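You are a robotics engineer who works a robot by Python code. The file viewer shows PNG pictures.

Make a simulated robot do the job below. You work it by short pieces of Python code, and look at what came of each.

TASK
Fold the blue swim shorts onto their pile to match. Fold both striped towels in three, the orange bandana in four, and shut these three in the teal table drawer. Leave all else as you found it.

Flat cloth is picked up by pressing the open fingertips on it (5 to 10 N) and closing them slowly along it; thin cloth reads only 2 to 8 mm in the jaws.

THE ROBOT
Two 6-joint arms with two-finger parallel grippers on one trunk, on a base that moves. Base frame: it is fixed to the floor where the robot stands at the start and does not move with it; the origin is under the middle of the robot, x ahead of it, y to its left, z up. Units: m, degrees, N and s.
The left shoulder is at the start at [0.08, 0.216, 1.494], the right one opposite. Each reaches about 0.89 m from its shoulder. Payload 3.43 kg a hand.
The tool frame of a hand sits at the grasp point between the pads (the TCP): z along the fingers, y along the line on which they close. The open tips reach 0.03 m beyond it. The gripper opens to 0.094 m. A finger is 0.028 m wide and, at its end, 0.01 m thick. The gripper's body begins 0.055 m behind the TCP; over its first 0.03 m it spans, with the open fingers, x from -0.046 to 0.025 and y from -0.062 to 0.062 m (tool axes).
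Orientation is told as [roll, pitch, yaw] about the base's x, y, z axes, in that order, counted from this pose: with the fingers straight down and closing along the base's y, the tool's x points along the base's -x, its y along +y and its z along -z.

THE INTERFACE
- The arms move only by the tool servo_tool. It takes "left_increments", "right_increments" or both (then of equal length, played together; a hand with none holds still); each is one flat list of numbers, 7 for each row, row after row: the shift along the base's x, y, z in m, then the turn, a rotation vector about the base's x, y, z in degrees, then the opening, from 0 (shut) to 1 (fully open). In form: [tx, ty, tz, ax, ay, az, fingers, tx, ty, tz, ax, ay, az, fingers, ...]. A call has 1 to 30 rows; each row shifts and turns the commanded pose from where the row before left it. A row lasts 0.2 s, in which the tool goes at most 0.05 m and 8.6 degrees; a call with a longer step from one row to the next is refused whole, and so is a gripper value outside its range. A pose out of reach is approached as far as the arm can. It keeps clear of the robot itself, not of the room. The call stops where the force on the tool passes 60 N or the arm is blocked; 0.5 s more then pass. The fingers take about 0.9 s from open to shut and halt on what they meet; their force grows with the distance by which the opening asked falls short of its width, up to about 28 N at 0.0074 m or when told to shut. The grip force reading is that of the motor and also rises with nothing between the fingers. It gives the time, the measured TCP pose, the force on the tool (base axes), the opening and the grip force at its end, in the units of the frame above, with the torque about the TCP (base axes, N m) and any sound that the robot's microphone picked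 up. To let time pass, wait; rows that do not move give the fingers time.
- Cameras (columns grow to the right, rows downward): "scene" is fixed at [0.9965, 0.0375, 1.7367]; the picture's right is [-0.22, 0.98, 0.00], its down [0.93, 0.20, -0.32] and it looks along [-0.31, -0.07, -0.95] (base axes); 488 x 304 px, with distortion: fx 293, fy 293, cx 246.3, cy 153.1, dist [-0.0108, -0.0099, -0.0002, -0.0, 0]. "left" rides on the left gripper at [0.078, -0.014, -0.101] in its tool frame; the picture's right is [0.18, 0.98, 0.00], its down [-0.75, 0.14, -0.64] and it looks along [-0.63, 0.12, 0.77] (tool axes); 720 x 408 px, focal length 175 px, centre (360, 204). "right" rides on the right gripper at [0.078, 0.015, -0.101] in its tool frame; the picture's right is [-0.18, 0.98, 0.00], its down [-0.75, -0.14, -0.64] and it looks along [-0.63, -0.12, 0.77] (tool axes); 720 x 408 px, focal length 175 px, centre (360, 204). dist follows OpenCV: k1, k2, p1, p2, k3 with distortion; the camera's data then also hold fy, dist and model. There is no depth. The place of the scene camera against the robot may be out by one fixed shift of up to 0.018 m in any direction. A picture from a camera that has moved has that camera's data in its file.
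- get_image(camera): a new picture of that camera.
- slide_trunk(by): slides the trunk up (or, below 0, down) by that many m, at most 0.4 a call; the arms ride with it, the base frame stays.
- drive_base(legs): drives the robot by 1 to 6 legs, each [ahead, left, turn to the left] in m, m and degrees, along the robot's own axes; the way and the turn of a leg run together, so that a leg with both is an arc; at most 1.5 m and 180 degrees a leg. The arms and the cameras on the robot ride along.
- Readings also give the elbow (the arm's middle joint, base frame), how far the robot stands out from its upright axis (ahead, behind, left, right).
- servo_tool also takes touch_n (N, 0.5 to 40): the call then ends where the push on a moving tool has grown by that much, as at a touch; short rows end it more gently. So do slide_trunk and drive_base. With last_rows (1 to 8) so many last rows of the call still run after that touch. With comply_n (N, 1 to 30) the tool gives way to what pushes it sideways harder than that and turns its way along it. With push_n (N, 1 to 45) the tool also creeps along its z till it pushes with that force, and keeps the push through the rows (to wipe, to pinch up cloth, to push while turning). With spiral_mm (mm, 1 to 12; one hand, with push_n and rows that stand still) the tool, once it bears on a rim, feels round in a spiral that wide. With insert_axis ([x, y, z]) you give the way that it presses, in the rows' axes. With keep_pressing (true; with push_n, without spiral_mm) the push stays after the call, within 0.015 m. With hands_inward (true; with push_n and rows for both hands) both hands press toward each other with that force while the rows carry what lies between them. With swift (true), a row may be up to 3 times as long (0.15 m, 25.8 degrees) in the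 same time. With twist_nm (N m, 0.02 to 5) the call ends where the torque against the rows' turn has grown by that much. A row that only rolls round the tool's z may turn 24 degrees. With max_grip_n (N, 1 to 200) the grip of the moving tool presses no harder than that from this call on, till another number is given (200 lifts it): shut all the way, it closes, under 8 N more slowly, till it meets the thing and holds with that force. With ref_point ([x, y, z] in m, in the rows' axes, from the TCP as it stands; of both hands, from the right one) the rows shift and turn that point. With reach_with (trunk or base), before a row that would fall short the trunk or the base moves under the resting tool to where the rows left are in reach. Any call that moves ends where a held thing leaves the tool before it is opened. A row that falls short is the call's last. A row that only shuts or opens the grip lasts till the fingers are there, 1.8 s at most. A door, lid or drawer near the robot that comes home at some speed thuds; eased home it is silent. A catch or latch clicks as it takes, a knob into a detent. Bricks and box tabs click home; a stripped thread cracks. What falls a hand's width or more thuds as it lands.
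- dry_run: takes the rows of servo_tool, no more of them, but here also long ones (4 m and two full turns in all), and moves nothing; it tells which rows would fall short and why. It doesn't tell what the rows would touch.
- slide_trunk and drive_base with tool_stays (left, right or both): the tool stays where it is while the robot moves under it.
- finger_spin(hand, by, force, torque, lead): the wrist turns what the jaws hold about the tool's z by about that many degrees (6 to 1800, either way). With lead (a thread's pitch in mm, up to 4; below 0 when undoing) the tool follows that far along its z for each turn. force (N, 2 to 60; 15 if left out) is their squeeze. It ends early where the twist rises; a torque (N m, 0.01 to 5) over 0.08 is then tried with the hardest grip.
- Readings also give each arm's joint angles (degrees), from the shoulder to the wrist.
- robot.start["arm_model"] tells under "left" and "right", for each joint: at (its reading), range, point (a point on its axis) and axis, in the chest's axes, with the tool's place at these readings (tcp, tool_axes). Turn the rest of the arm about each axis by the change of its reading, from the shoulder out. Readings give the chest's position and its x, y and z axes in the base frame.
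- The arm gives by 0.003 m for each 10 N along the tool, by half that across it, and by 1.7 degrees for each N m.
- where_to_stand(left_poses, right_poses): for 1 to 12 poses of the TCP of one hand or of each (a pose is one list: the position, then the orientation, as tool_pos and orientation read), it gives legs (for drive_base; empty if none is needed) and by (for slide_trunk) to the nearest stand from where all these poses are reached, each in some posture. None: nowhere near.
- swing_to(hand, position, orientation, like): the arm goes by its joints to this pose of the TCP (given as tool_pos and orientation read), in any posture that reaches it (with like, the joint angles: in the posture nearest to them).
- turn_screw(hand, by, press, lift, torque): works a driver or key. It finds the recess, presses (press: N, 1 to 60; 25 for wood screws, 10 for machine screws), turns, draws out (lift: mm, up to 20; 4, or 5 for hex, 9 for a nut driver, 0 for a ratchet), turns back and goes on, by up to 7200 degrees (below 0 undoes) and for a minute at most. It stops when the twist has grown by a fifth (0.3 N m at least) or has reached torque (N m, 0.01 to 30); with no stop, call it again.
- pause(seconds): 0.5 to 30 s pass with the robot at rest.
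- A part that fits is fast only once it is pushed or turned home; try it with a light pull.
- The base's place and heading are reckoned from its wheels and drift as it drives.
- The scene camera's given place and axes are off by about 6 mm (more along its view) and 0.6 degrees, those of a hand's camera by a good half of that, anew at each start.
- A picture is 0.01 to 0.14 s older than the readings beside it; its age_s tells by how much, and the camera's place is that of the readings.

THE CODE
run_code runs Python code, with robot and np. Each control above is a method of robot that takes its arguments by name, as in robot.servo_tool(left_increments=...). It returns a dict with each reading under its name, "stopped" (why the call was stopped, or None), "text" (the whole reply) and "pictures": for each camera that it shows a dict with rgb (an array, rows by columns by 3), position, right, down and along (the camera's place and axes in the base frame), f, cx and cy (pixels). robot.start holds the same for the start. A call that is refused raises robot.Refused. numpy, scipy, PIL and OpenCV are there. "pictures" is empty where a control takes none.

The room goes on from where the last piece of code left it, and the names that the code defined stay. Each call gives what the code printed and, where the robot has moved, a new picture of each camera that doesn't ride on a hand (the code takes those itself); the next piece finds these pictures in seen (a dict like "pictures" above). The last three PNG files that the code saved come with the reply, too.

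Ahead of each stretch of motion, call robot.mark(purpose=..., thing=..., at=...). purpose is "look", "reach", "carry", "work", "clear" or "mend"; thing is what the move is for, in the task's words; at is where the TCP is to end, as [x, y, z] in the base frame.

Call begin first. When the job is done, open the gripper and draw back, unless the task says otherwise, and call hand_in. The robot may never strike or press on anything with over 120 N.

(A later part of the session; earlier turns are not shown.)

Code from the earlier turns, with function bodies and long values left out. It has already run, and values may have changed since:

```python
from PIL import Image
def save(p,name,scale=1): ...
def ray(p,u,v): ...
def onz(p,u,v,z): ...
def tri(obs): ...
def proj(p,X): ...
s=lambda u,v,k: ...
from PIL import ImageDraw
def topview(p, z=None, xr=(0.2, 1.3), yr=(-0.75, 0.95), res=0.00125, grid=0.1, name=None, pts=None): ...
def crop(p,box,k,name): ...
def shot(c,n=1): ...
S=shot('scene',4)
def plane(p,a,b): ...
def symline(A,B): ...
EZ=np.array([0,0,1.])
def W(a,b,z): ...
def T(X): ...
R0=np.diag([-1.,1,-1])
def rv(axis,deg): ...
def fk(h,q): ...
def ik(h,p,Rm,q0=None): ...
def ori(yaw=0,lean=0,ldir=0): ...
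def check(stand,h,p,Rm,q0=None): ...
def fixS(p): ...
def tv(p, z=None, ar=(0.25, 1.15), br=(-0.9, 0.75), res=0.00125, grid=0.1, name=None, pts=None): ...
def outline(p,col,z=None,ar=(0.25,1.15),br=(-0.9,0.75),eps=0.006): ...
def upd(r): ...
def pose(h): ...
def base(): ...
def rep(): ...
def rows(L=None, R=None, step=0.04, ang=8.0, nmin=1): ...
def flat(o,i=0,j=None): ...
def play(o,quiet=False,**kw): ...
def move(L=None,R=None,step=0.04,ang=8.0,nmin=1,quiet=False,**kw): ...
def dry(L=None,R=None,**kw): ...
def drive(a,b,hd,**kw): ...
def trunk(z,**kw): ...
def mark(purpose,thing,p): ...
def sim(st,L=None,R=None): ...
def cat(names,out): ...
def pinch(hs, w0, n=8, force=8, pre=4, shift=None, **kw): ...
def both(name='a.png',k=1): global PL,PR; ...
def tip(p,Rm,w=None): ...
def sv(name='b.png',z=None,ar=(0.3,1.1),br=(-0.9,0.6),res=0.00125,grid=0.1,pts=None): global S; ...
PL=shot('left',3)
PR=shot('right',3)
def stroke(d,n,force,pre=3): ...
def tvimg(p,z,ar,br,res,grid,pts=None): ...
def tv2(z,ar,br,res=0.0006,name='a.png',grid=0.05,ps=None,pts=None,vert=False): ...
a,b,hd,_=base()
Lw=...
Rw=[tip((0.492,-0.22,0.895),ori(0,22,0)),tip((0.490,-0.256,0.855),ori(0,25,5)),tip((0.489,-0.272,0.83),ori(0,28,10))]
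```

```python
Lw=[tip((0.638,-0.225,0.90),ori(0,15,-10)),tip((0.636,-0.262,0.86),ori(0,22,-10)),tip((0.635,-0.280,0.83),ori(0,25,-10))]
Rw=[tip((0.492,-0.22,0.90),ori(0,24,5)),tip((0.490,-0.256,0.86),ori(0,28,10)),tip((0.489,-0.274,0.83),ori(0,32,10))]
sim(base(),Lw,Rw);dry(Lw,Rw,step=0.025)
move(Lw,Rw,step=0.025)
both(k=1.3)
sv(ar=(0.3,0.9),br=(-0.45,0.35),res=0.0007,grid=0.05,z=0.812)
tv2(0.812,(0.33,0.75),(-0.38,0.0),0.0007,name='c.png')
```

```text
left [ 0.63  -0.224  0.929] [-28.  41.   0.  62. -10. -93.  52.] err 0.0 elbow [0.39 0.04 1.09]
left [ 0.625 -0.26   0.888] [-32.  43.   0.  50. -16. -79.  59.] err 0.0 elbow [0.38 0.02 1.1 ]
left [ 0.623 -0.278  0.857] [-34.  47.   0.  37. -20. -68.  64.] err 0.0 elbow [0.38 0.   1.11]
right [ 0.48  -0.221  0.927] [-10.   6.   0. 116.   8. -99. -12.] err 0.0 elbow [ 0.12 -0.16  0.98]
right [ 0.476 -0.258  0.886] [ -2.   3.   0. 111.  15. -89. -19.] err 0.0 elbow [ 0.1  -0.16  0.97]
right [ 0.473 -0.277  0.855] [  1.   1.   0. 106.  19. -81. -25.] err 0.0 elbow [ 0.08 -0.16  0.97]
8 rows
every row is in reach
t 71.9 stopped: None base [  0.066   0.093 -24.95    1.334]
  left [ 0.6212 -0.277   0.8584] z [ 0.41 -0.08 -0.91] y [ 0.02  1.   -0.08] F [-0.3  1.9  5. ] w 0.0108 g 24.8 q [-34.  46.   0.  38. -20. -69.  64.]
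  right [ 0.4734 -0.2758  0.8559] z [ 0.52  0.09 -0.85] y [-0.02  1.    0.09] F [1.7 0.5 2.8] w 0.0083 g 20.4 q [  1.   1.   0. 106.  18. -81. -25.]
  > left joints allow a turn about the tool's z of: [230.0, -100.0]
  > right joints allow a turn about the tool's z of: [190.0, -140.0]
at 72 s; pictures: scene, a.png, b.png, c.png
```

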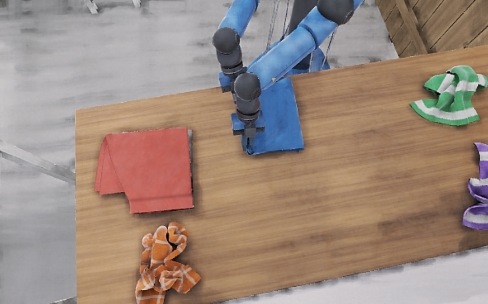

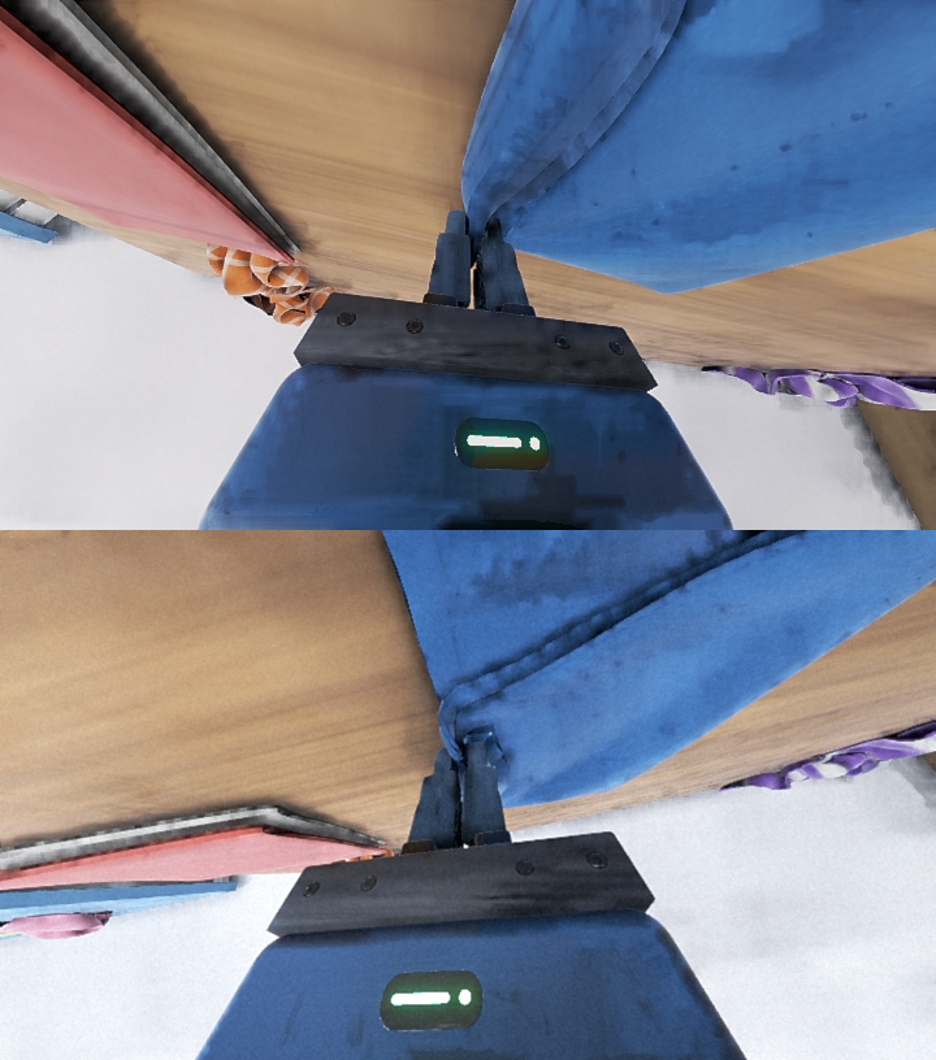

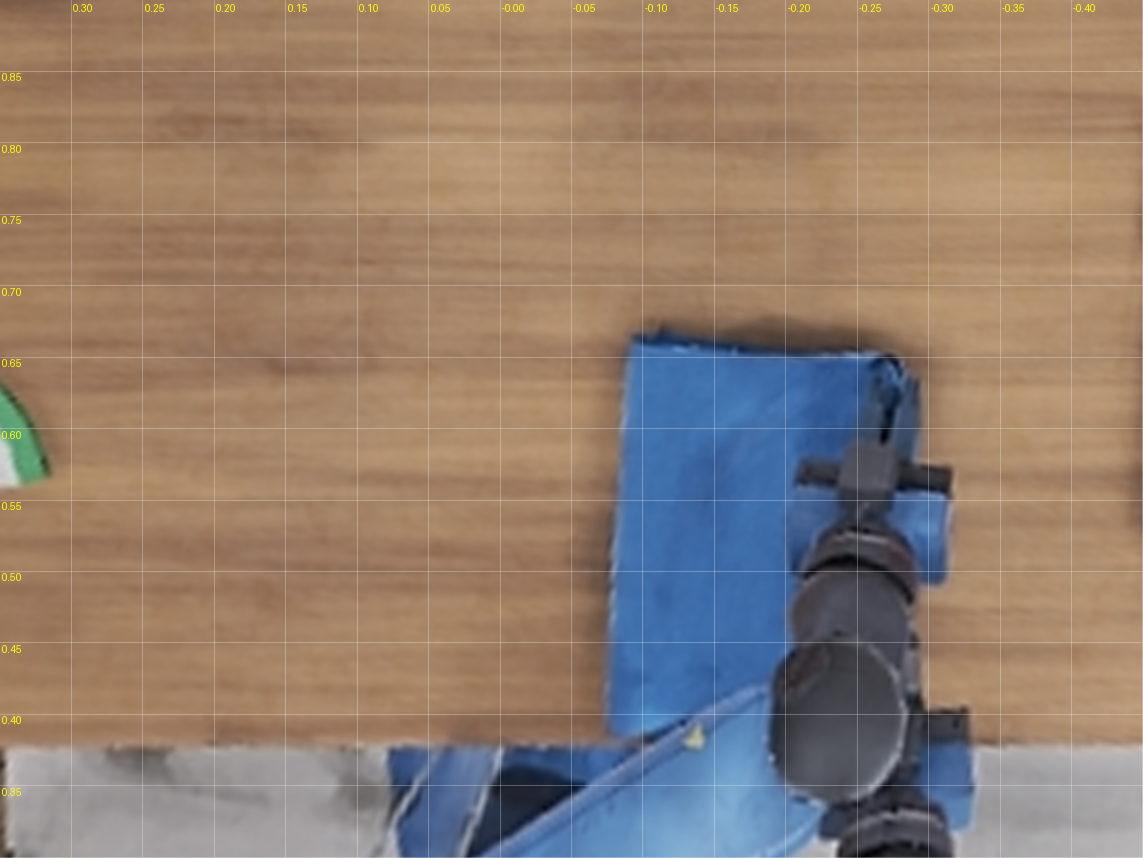

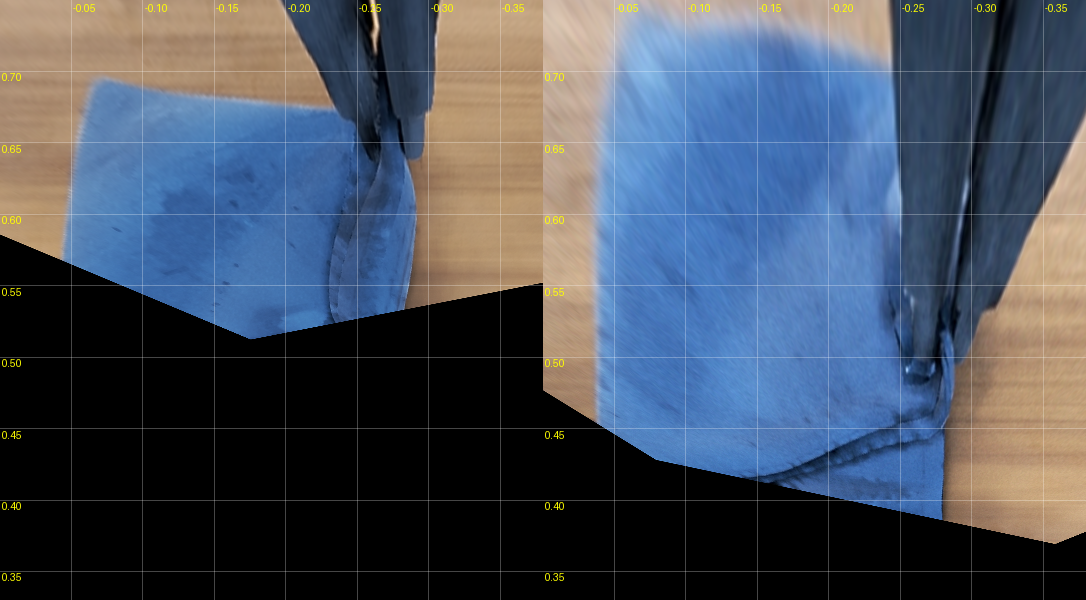

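```python
mark('clear','blue swim shorts',(0.62,-0.31,0.90))
Lw=[tip((0.635,-0.280,0.831),ori(0,25,-10),0.04),tip((0.632,-0.315,0.836),ori(0,27,-25),0.04),tip((0.63,-0.325,0.885),ori(0,24,-30),0.045)]
Rw=[tip((0.489,-0.274,0.831),ori(0,32,10),0.04),tip((0.487,-0.312,0.836),ori(0,30,0),0.04),tip((0.475,-0.32,0.885),ori(0,26,-5),0.045)]
sim(base(),Lw,Rw)
move(Lw,Rw,step=0.02,nmin=2,quiet=True)
mark('reach','blue swim shorts, folded edge',(0.64,-0.10,0.84))
Lw=[tip((0.642,-0.10,0.875),ori(-3,12,-90),0.048)];Rw=[tip((0.412,-0.088,0.875),ori(-3,12,-90),0.048)]
sim(base(),Lw,Rw)
move(Lw,Rw)
both(k=1.3)
sv(ar=(0.3,0.9),br=(-0.45,0.35),res=0.0007,grid=0.05,z=0.812)
tv2(0.812,(0.33,0.75),(-0.38,0.0),0.0007,name='c.png')
```

```text
left [ 0.623 -0.278  0.858] [-34.  47.   0.  37. -20. -68.  64.] err 0.0 elbow [0.38 0.01 1.11]
left [ 0.62  -0.309  0.863] [-35.  49.   0.  33. -17. -61.  65.] err 0.0 elbow [ 0.38 -0.    1.12]
left [ 0.619 -0.319  0.912] [-34.  50.   0.  41. -12. -70.  61.] err 0.0 elbow [ 0.38 -0.    1.13]
right [ 0.473 -0.277  0.856] [  2.   1.   0. 106.  19. -81. -25.] err 0.0 elbow [ 0.08 -0.16  0.97]
right [ 0.472 -0.312  0.862] [  4.   3.   0. 106.  14. -82. -27.] err 0.0 elbow [ 0.09 -0.16  0.97]
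right [ 0.462 -0.319  0.912] [  3.   6.   0. 113.  10. -94. -25.] err 0.0 elbow [ 0.11 -0.17  0.98]
left [ 0.642 -0.094  0.904] [ -12.   28.    0.   82.   10. -102.   36.] err 0.0 elbow [0.39 0.13 1.03]
right [ 0.412 -0.082  0.904] [ -40.    4.    0.  114.  -14. -115.   11.] err 0.0229 elbow [ 0.11 -0.12  0.98]
t 76.3 stopped: None base [  0.066   0.093 -24.95    1.334]
  left [ 0.6392 -0.1263  0.9053] z [ 0.05 -0.21 -0.98] y [ 0.05  0.98 -0.21] F [0.2 0.9 0. ] w 0.0475 g 0.0 q [-15.  29.   0.  80.   8. -99.  39.]
  right [ 0.4234 -0.1338  0.9038] z [ 0.11 -0.17 -0.98] y [ 0.04  0.98 -0.17] F [-0.7 -0.8  1.5] w 0.0482 g 0.0 q [ -31.    4.    0.  116.  -12. -115.    3.]
  > right hand out of reach, approached as far as the arm can: row 6 (row 6: joint 5 at its end (1 is at the shoulder); short by 0.018 m and 2.0 degrees)
  > left joints allow a turn about the tool's z of: [210.0, -130.0]
  > right joints allow a turn about the tool's z of: [170.0, -170.0]
at 76 s; pictures: scene, a.png, b.png, c.png
```

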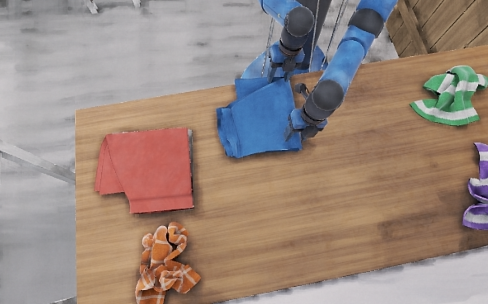

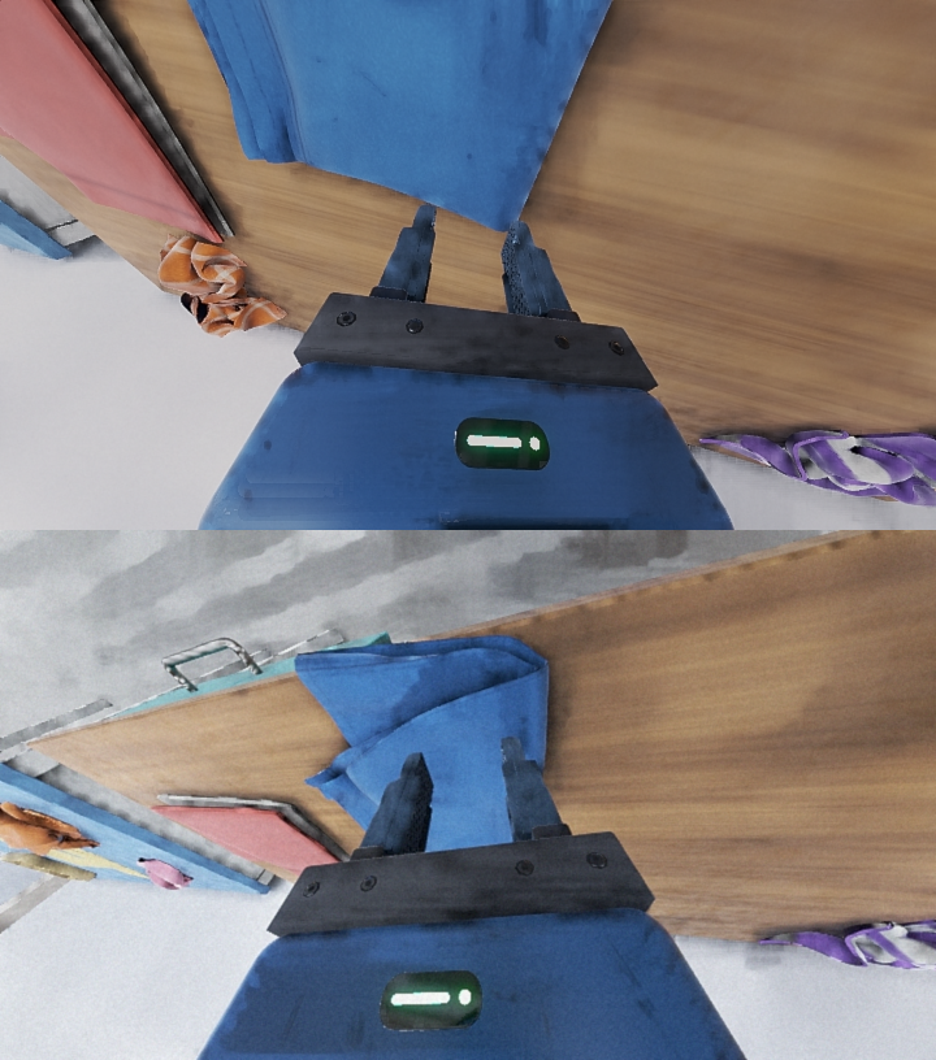

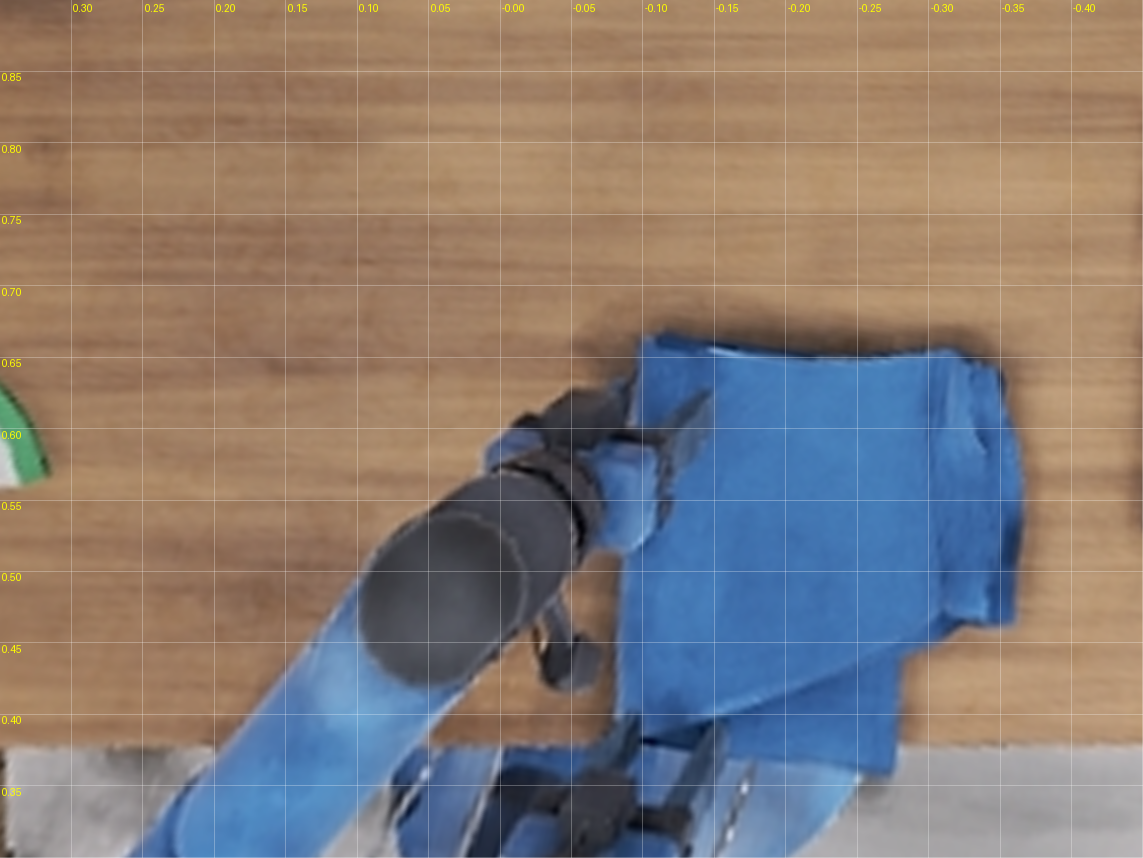

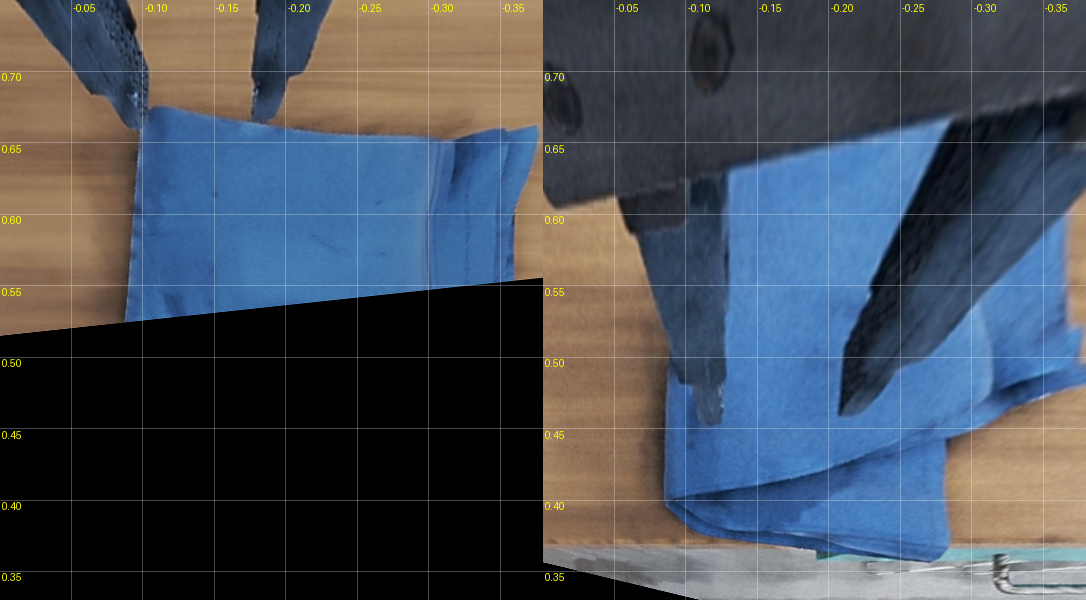

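```python
def ori2(yaw=0,roll=0,pitch=0):
    # pitch>0: fingers point along the (yawed) +a ; roll>0: fingers point along the (yawed) +b
    return rv(EZ,yaw)@rv([1,0,0],roll)@rv([0,1,0],-pitch)@R0
def go(L=None,R=None,step=0.04,ang=8.0,nmin=1,quiet=False,**kw):
    o=rows(L,R,step,ang,nmin); n=len(next(iter(o.values())))
    if n>30:
        t=robot.dry_run(**flat(rows(L,R,1.0,60),0,30))['text']
    else: t=robot.dry_run(**flat(o))['text']
    if 'every row is in reach' not in t: raise RuntimeError('not moved: '+t)
    return play(o,quiet,**kw)
oL=ori2(3,-12,0);oR=ori2(3,-12,18)
Lw=[tip((0.642,-0.112,0.85),oL,0.048),tip((0.642,-0.112,0.820),oL,0.048)];Rw=[tip((0.412,-0.100,0.85),oR,0.048),tip((0.414,-0.100,0.822),oR,0.048)]
sim(base(),Lw,Rw)
go(Lw,Rw,step=0.025)
pinch(['left','right'],0.048,n=8,pre=6,shift={'left':(0,-0.008,0),'right':(0,-0.008,0)})
both(k=1.3)
```

```text
left [ 0.642 -0.106  0.879] [-13.  28.   0.  77.   9. -97.  43.] err 0.0 elbow [0.39 0.13 1.03]
left [ 0.642 -0.106  0.849] [-13.  27.   0.  73.   9. -92.  42.] err 0.0 elbow [0.39 0.13 1.03]
right [ 0.402 -0.095  0.878] [-40.  -6.   0. 121. -15. -99.   6.] err 0.0 elbow [ 0.04 -0.14  0.97]
right [ 0.404 -0.095  0.85 ] [-40.  -7.   0. 117. -15. -94.   7.] err 0.0 elbow [ 0.04 -0.14  0.97]
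t 77.9 stopped: None base [  0.066   0.093 -24.95    1.334]
  left [ 0.6418 -0.1054  0.8495] z [ 0.01 -0.21 -0.98] y [-0.05  0.98 -0.21] F [ 0.1 -0.1 -0.5] w 0.0475 g 0.0 q [-13.  27.   0.  73.   9. -92.  42.]
  right [ 0.4039 -0.0939  0.8502] z [ 0.32 -0.18 -0.93] y [-0.04  0.98 -0.2 ] F [ 0.  -0.7  1.5] w 0.0482 g 0.1 q [-40.  -7.   0. 117. -15. -94.   8.]
  > left joints allow a turn about the tool's z of: [210.0, -130.0]
  > right joints allow a turn about the tool's z of: [160.0, -180.0]
t 82.9 stopped: None base [  0.066   0.093 -24.95    1.334]
  left [ 0.6422 -0.1155  0.839 ] z [ 0.02 -0.21 -0.98] y [-0.05  0.98 -0.21] F [-0.   2.1  8.4] w 0.0122 g 27.1 q [-14.  29.   0.  69.   9. -89.  42.]
  right [ 0.4093 -0.1039  0.8377] z [ 0.32 -0.18 -0.93] y [-0.05  0.98 -0.21] F [-0.1  2.9  6.9] w 0.013 g 27.5 q [-38.  -7.   0. 114. -14. -91.   6.]
  > left joints allow a turn about the tool's z of: [210.0, -130.0]
  > right joints allow a turn about the tool's z of: [160.0, -170.0]
at 83 s; pictures: scene, a.png
```

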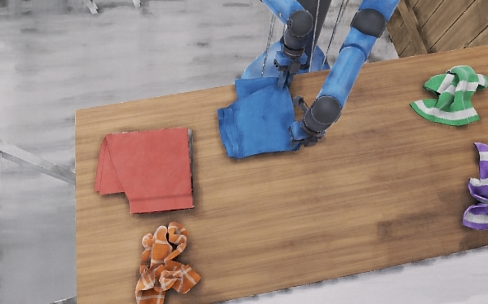

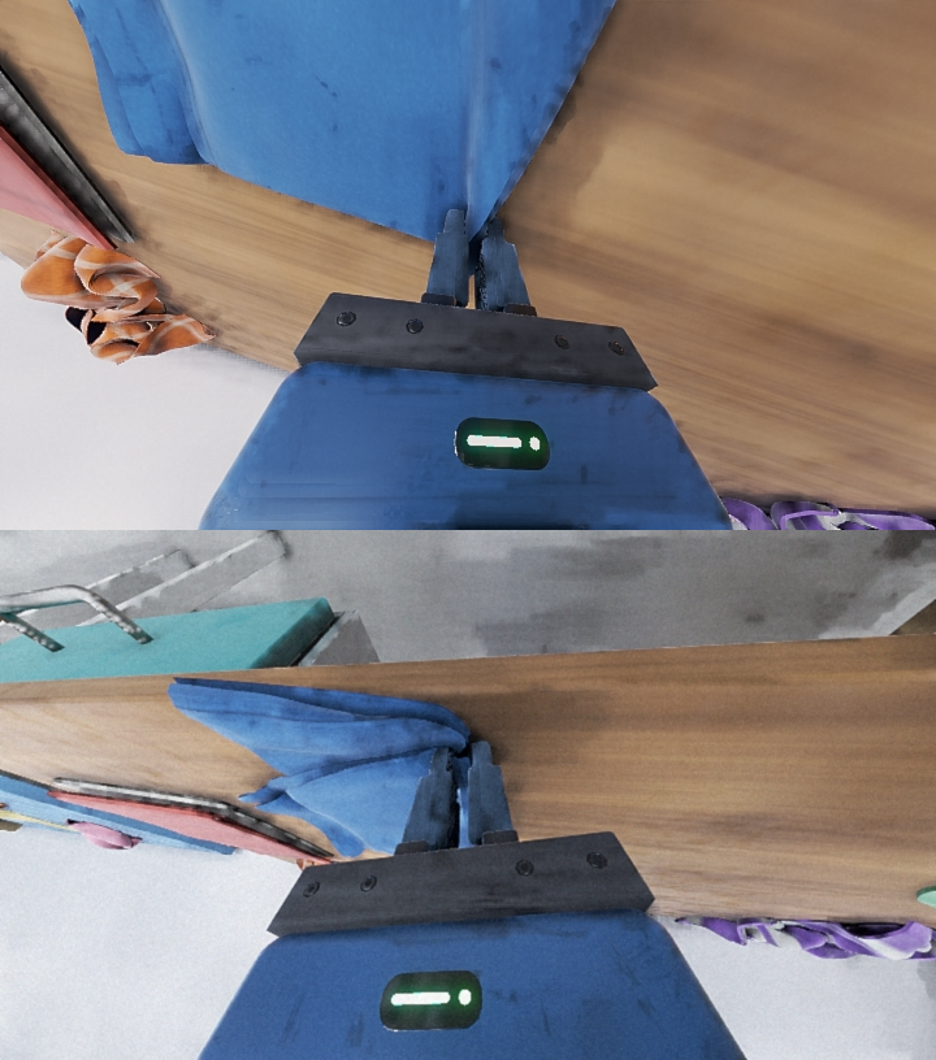

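```python
DR=[PR]
mark('carry','blue swim shorts',(0.52,-0.49,0.87))
pL=np.array([0.643,-0.122]);pR=np.array([0.419,-0.109])
go([tip((0.643,-0.128,0.84),ori2(3,-12,0)),tip((0.643,-0.145,0.88),ori2(3,-15,0))],[tip((0.418,-0.115,0.84),ori2(3,-12,18)),tip((0.418,-0.132,0.88),ori2(3,-15,18))],step=0.025,quiet=True)
trunk(1.505)
both(k=1.3)
sv(ar=(0.3,0.9),br=(-0.45,0.35),res=0.0007,grid=0.05,z=0.812)
```

```text
t 86.8 stopped: None base [  0.066   0.093 -24.95    1.504]
  left [ 0.6427 -0.1383  1.0738] z [ 0.01 -0.25 -0.97] y [-0.05  0.97 -0.25] F [ 0.1  1.9 -2. ] w 0.0108 g 23.5 q [-14.  32.   0.  76.  11. -97.  45.]
  right [ 0.4092 -0.1266  1.0747] z [ 0.32 -0.23 -0.92] y [-0.05  0.97 -0.26] F [ 1.7  0.9 -1.2] w 0.0126 g 26.6 q [ -36.   -5.    0.  124.  -17. -102.   -1.]
at 89 s; pictures: scene, a.png, b.png
```

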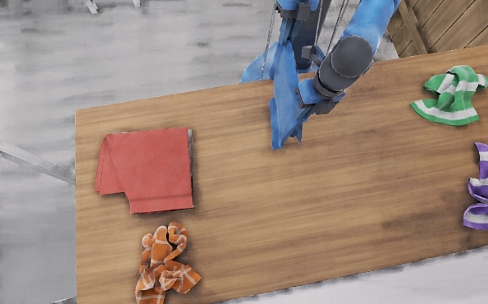

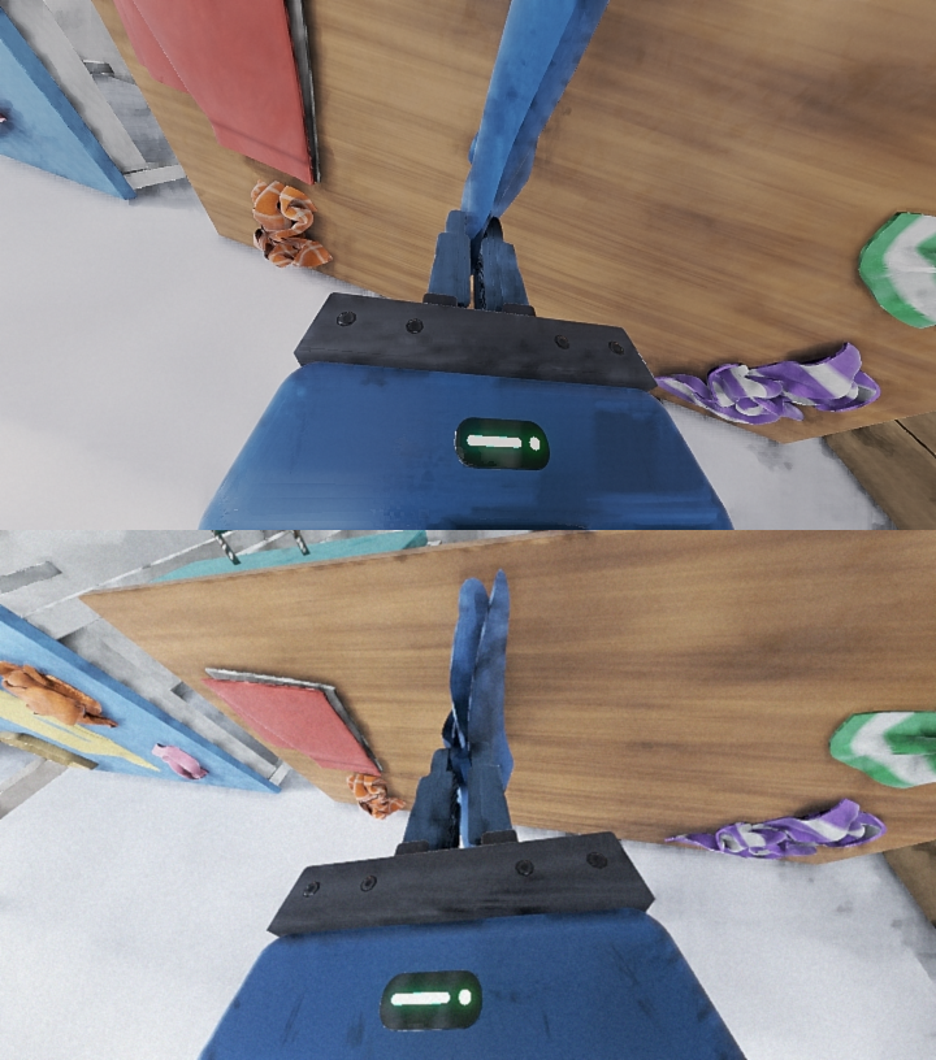

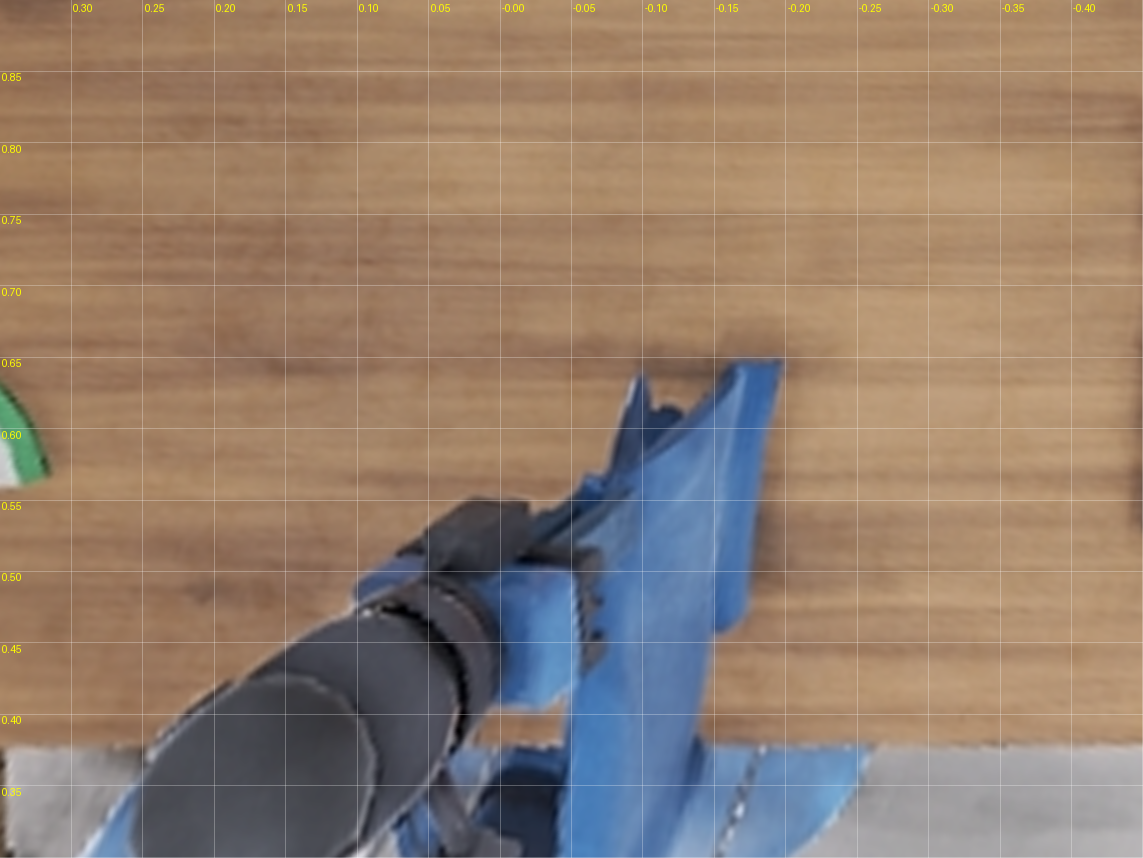

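```python
def pair(mid,yaw,roll,half=0.1125,pl=0,pr=18,w=None):
    d=rv(EZ,yaw)@np.array([half,0,0]); m=np.array(mid,float)
    return tip(m+d,ori2(yaw,roll,pl),w),tip(m-d,ori2(yaw,roll,pr),w)
wps=[pair((0.55,-0.142,1.085),0,-15)]+[pair(np.array([0.55,-0.142,1.085])+np.array([0.15,-0.06,0.055])*t,65*t,-15-13*t) for t in (0.25,0.5,0.75,1)]
Lw=[w[0] for w in wps];Rw=[w[1] for w in wps]
print(pose('left')[0]+0.03*pose('left')[1][:,2],pose('right')[0]+0.03*pose('right')[1][:,2])
sim(base(),Lw,Rw)
```

```text
[ 0.6429 -0.1458  1.0448] [ 0.4187 -0.1334  1.0471]
left [ 0.663 -0.134  1.114] [ -13.   35.    0.   76.   12. -102.   41.] err 0.0 elbow [0.42 0.11 1.23]
left [ 0.693 -0.116  1.127] [-10.  35.   0.  79.  12. -99.  54.] err 0.0 elbow [0.42 0.12 1.23]
left [ 0.714 -0.102  1.14 ] [ -8.  34.   0.  83.   9. -96.  68.] err 0.0 elbow [0.42 0.13 1.22]
left [ 0.727 -0.094  1.153] [ -9.  33.   0.  86.   3. -94.  84.] err 0.0 elbow [0.42 0.13 1.22]
left [ 0.735 -0.094  1.166] [-11.  33.   0.  88.  -5. -93. 100.] err 0.0 elbow [0.41 0.12 1.22]
right [ 0.428 -0.135  1.113] [ -34.    1.    0.  125.  -18. -109.   -2.] err 0.0 elbow [ 0.09 -0.13  1.14]
right [ 0.468 -0.182  1.126] [ -24.    5.    0.  122.  -12. -104.  -25.] err 0.0 elbow [ 0.12 -0.14  1.15]
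right [ 0.517 -0.229  1.139] [ -15.   12.    0.  116.   -3. -100.  -47.] err 0.0 elbow [ 0.15 -0.16  1.16]
right [ 0.573 -0.271  1.152] [ -8.  20.   0. 105.   7. -95. -67.] err 0.0 elbow [ 0.2  -0.18  1.18]
right [ 0.636 -0.307  1.165] [ -3.  31.   0.  88.  16. -90. -87.] err 0.0 elbow [ 0.25 -0.22  1.21]
at 89 s; pictures: none, as the robot has not moved
```

```python
go(Lw,Rw,step=0.03,ang=6,quiet=True)
drive(0.03,-0.57,-5)
both(k=1.3)
sv(ar=(0.3,1.0),br=(-0.9,-0.2),res=0.0008,grid=0.05,z=0.83)
tv2(0.83,(0.35,0.95),(-0.9,-0.35),0.0008,name='c.png')
```

```text
t 97.7 stopped: None base [ 0.033 -0.527 -5.45   1.504]
  left [ 0.7287 -0.478   1.1675] z [ 0.47 -0.05 -0.88] y [-0.88  0.08 -0.47] F [1.2 0.8 0. ] w 0.0104 g 22.0 q [-11.  32.   0.  88.  -5. -93. 100.]
  right [ 0.7065 -0.7109  1.1659] z [ 0.48  0.26 -0.84] y [-0.88  0.09 -0.47] F [ 1.8 -0.1  0.7] w 0.0068 g 20.5 q [ -4.  31.   0.  88.  16. -90. -86.]
at 99 s; pictures: scene, a.png, b.png, c.png
```

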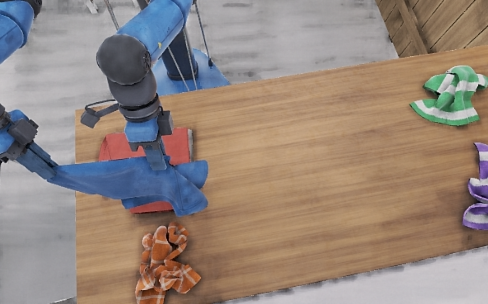

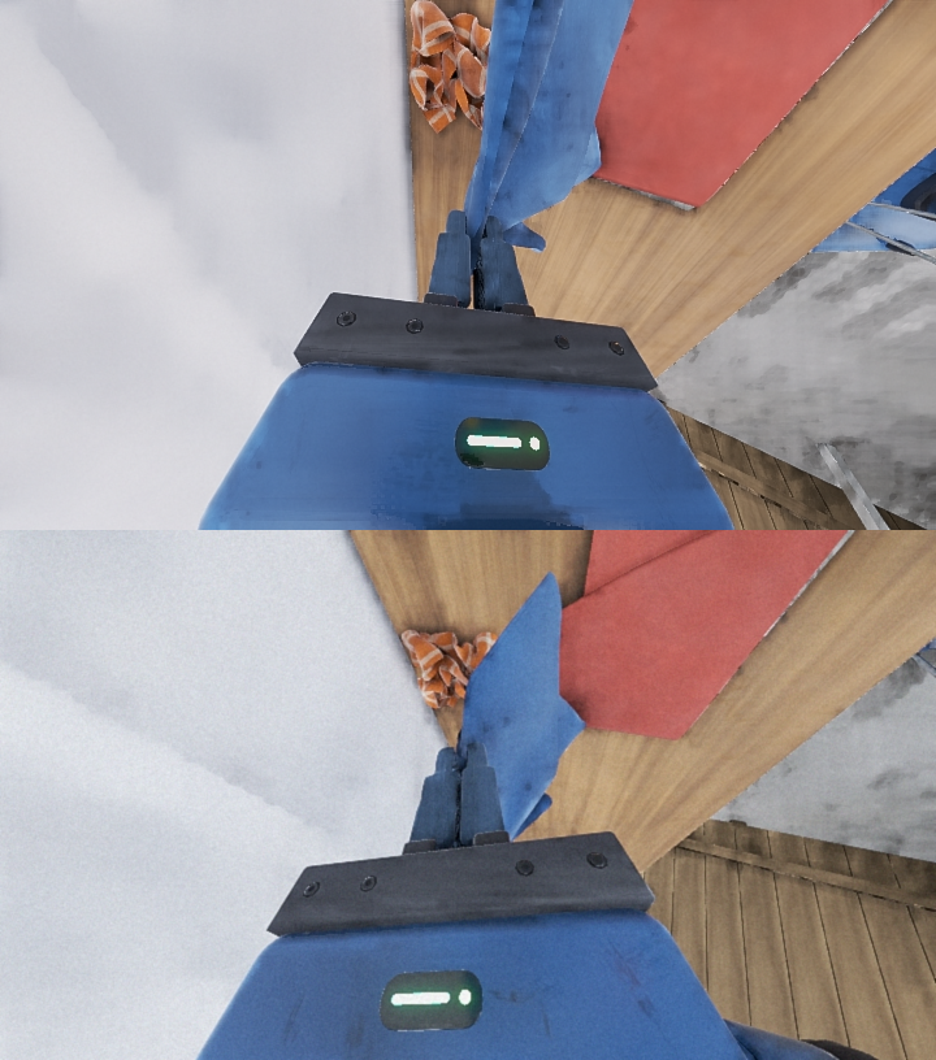

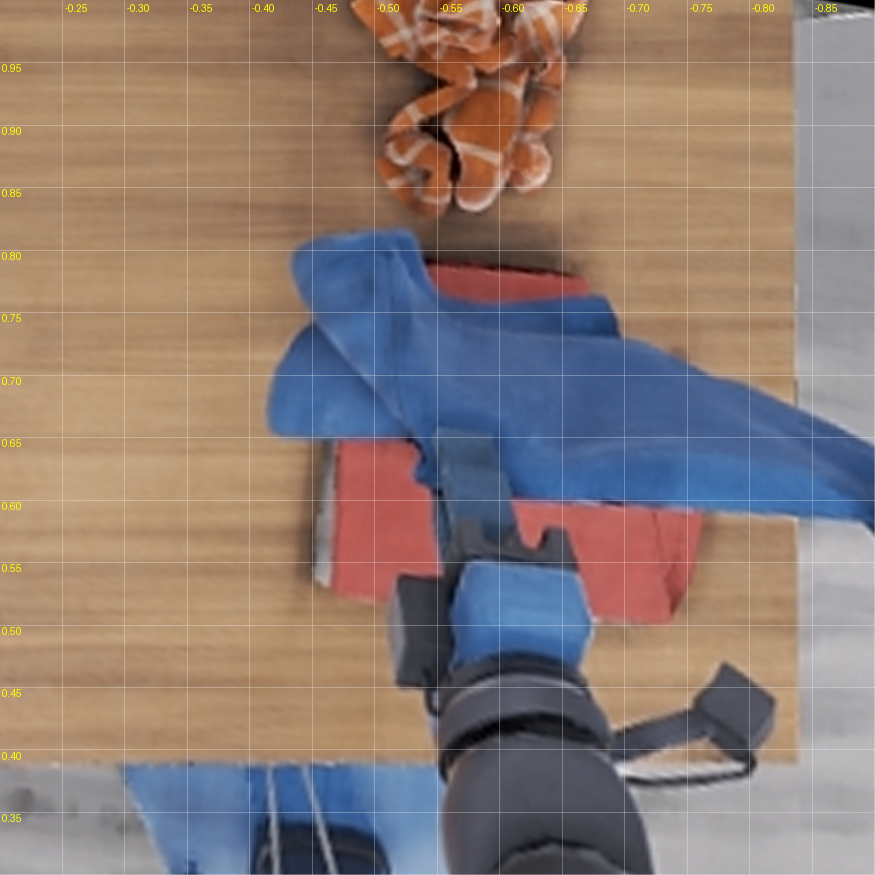

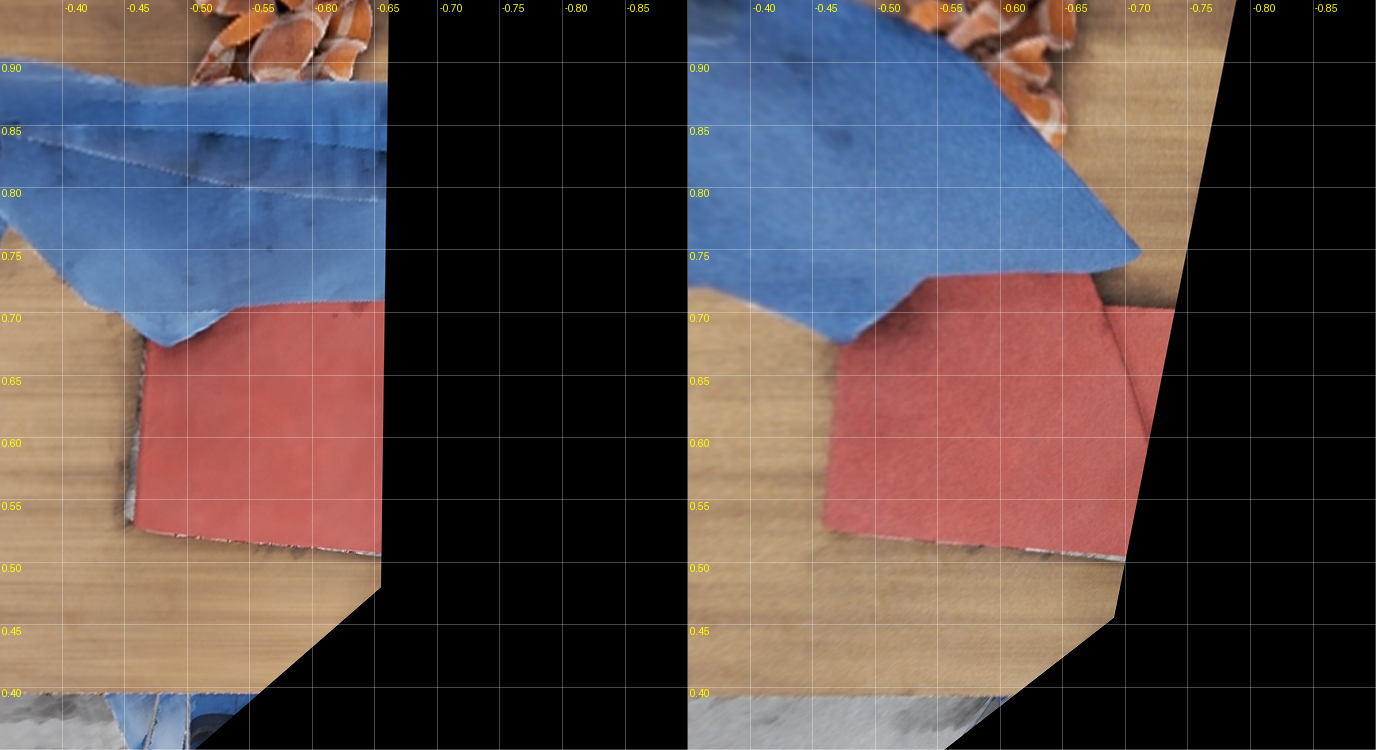

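```python
PL=shot('left',3);PR=shot('right',3)
crop(PL,(320,0,520,230),5,'a.png');crop(PR,(300,0,500,250),5,'b.png');crop(S,(0,100,230,240),6,'c.png')
```

```text
at 100 s; pictures: a.png, b.png, c.png
```

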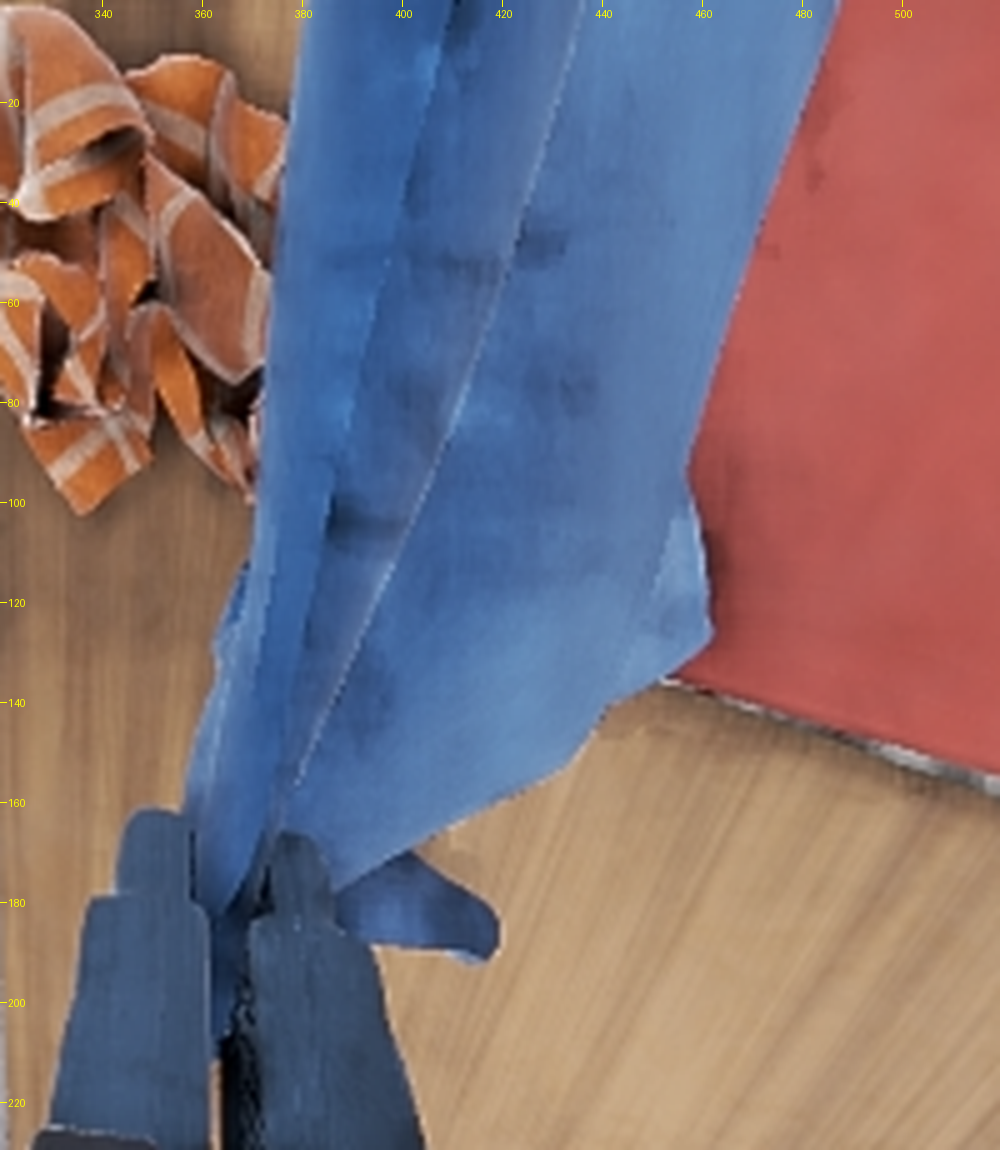

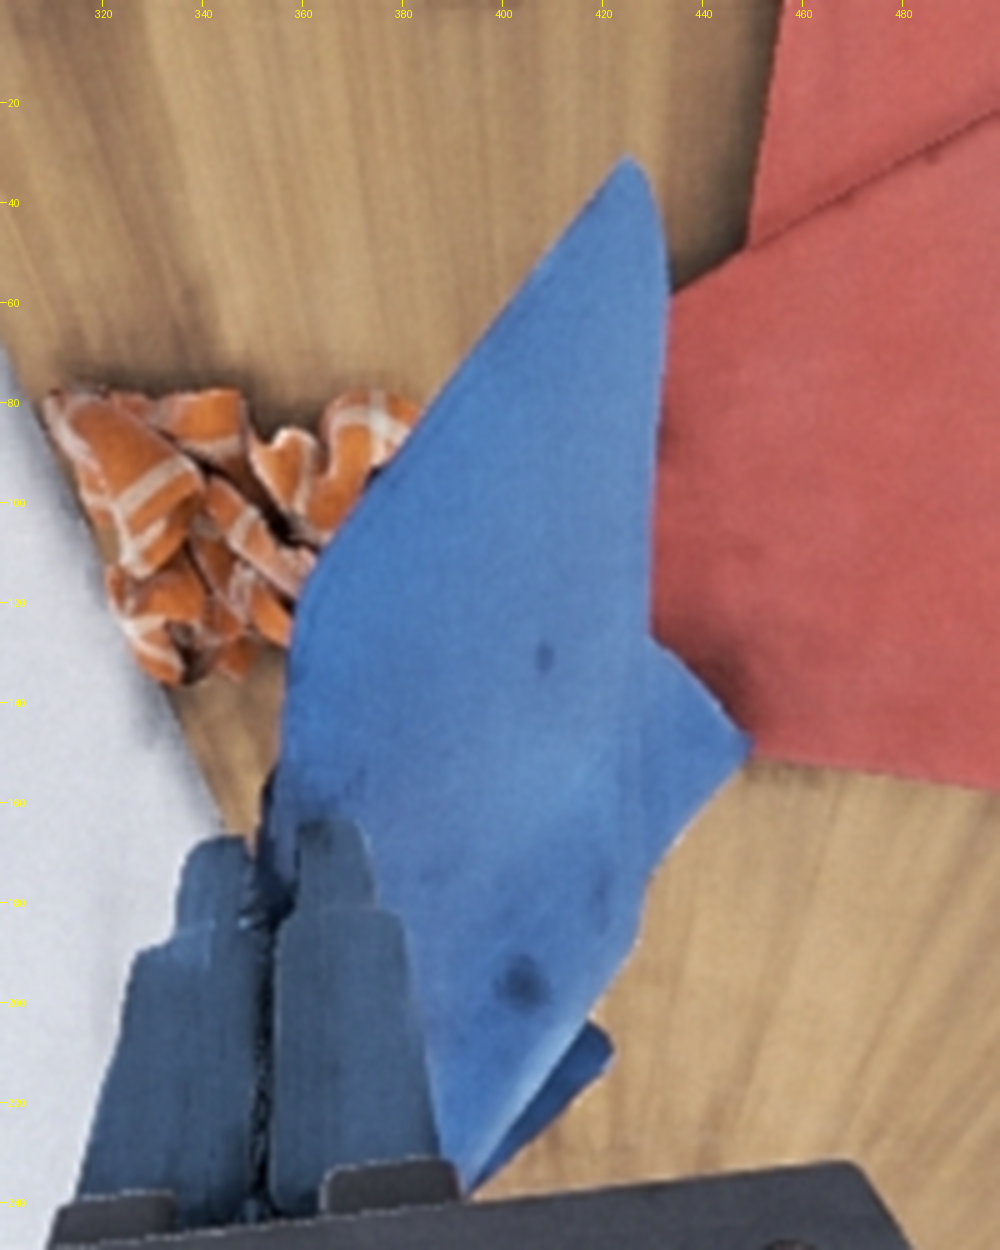

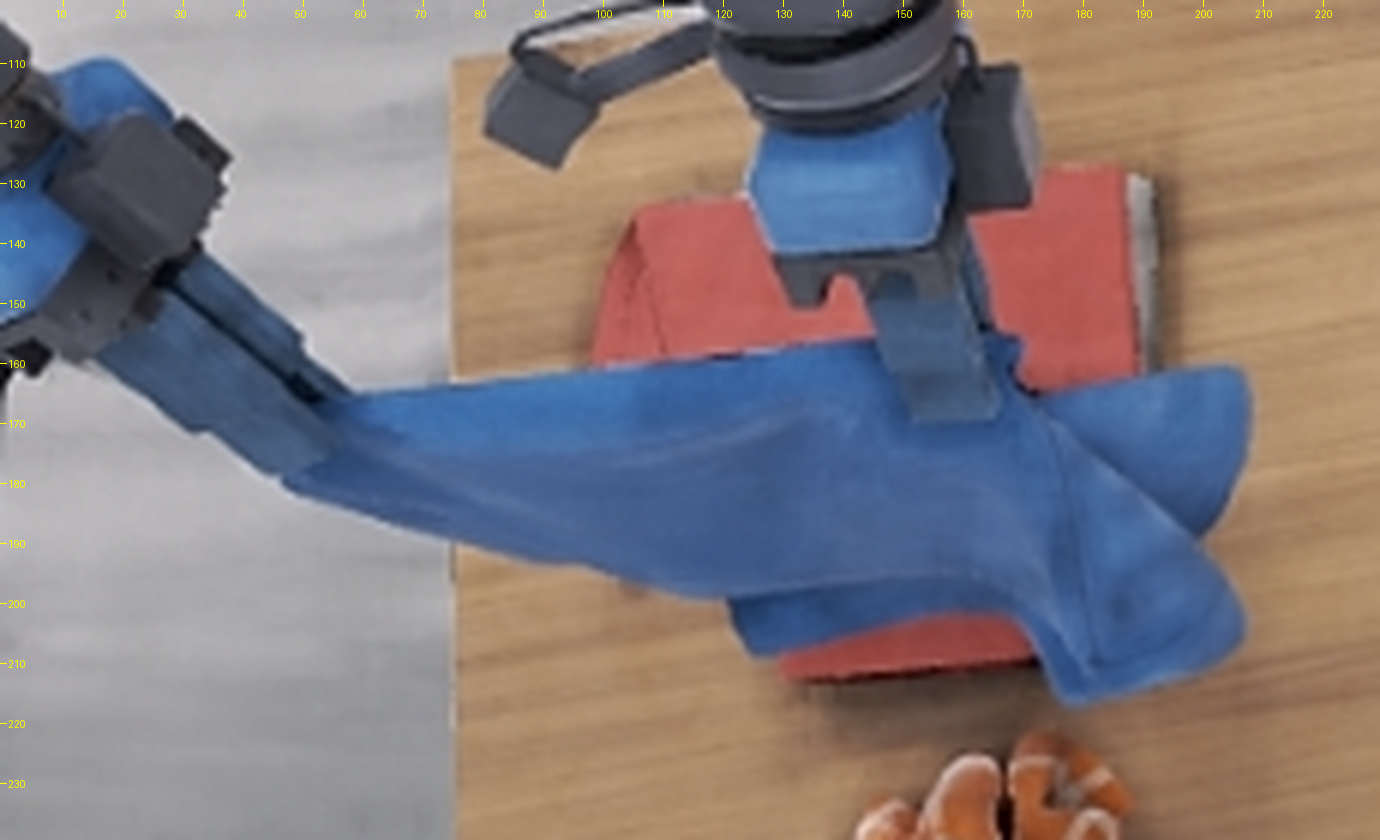

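```python
def tippos(h):
    p,Rm=pose(h); return p+0.03*Rm[:,2]
mid=(tippos('left')+tippos('right'))/2; print(mid)
mark('mend','blue swim shorts',(0.6,-0.05,0.85))
w=pair(mid+np.array([0,0,0.075]),84.5,-30,half=0.108)
sim(base(),[w[0]],[w[1]])
go([w[0]],[w[1]],step=0.03,quiet=True)
drive(0.03,0.06,0)
both(k=1.3)
sv(ar=(0.3,1.1),br=(-0.9,0.5),res=0.001,grid=0.1,z=0.80)
```

```text
[ 0.7318 -0.5912  1.1409]
left [ 0.727 -0.482  1.242] [ -12.   38.    0.   93.   -6. -101.   99.] err 0.0 elbow [ 0.37 -0.39  1.24]
right [ 0.706 -0.707  1.241] [ -4.  36.   0.  94.  16. -98. -84.] err 0.0 elbow [ 0.34 -0.75  1.23]
t 106.2 stopped: None base [0.036 0.068 0.55  1.504]
  left [0.7175 0.1825 1.2419] z [ 0.5   0.   -0.87] y [-0.87 -0.   -0.5 ] F [ 2.5  2.6 -0.8] w 0.0104 g 22.3 q [ -12.   37.    0.   94.   -6. -102.   99.]
  right [ 0.7205 -0.0432  1.2401] z [ 0.47  0.32 -0.82] y [-0.87 -0.   -0.5 ] F [ 1.  -0.3  1.4] w 0.0068 g 20.4 q [ -4.  36.   0.  94.  16. -99. -84.]
at 108 s; pictures: scene, a.png, b.png
```

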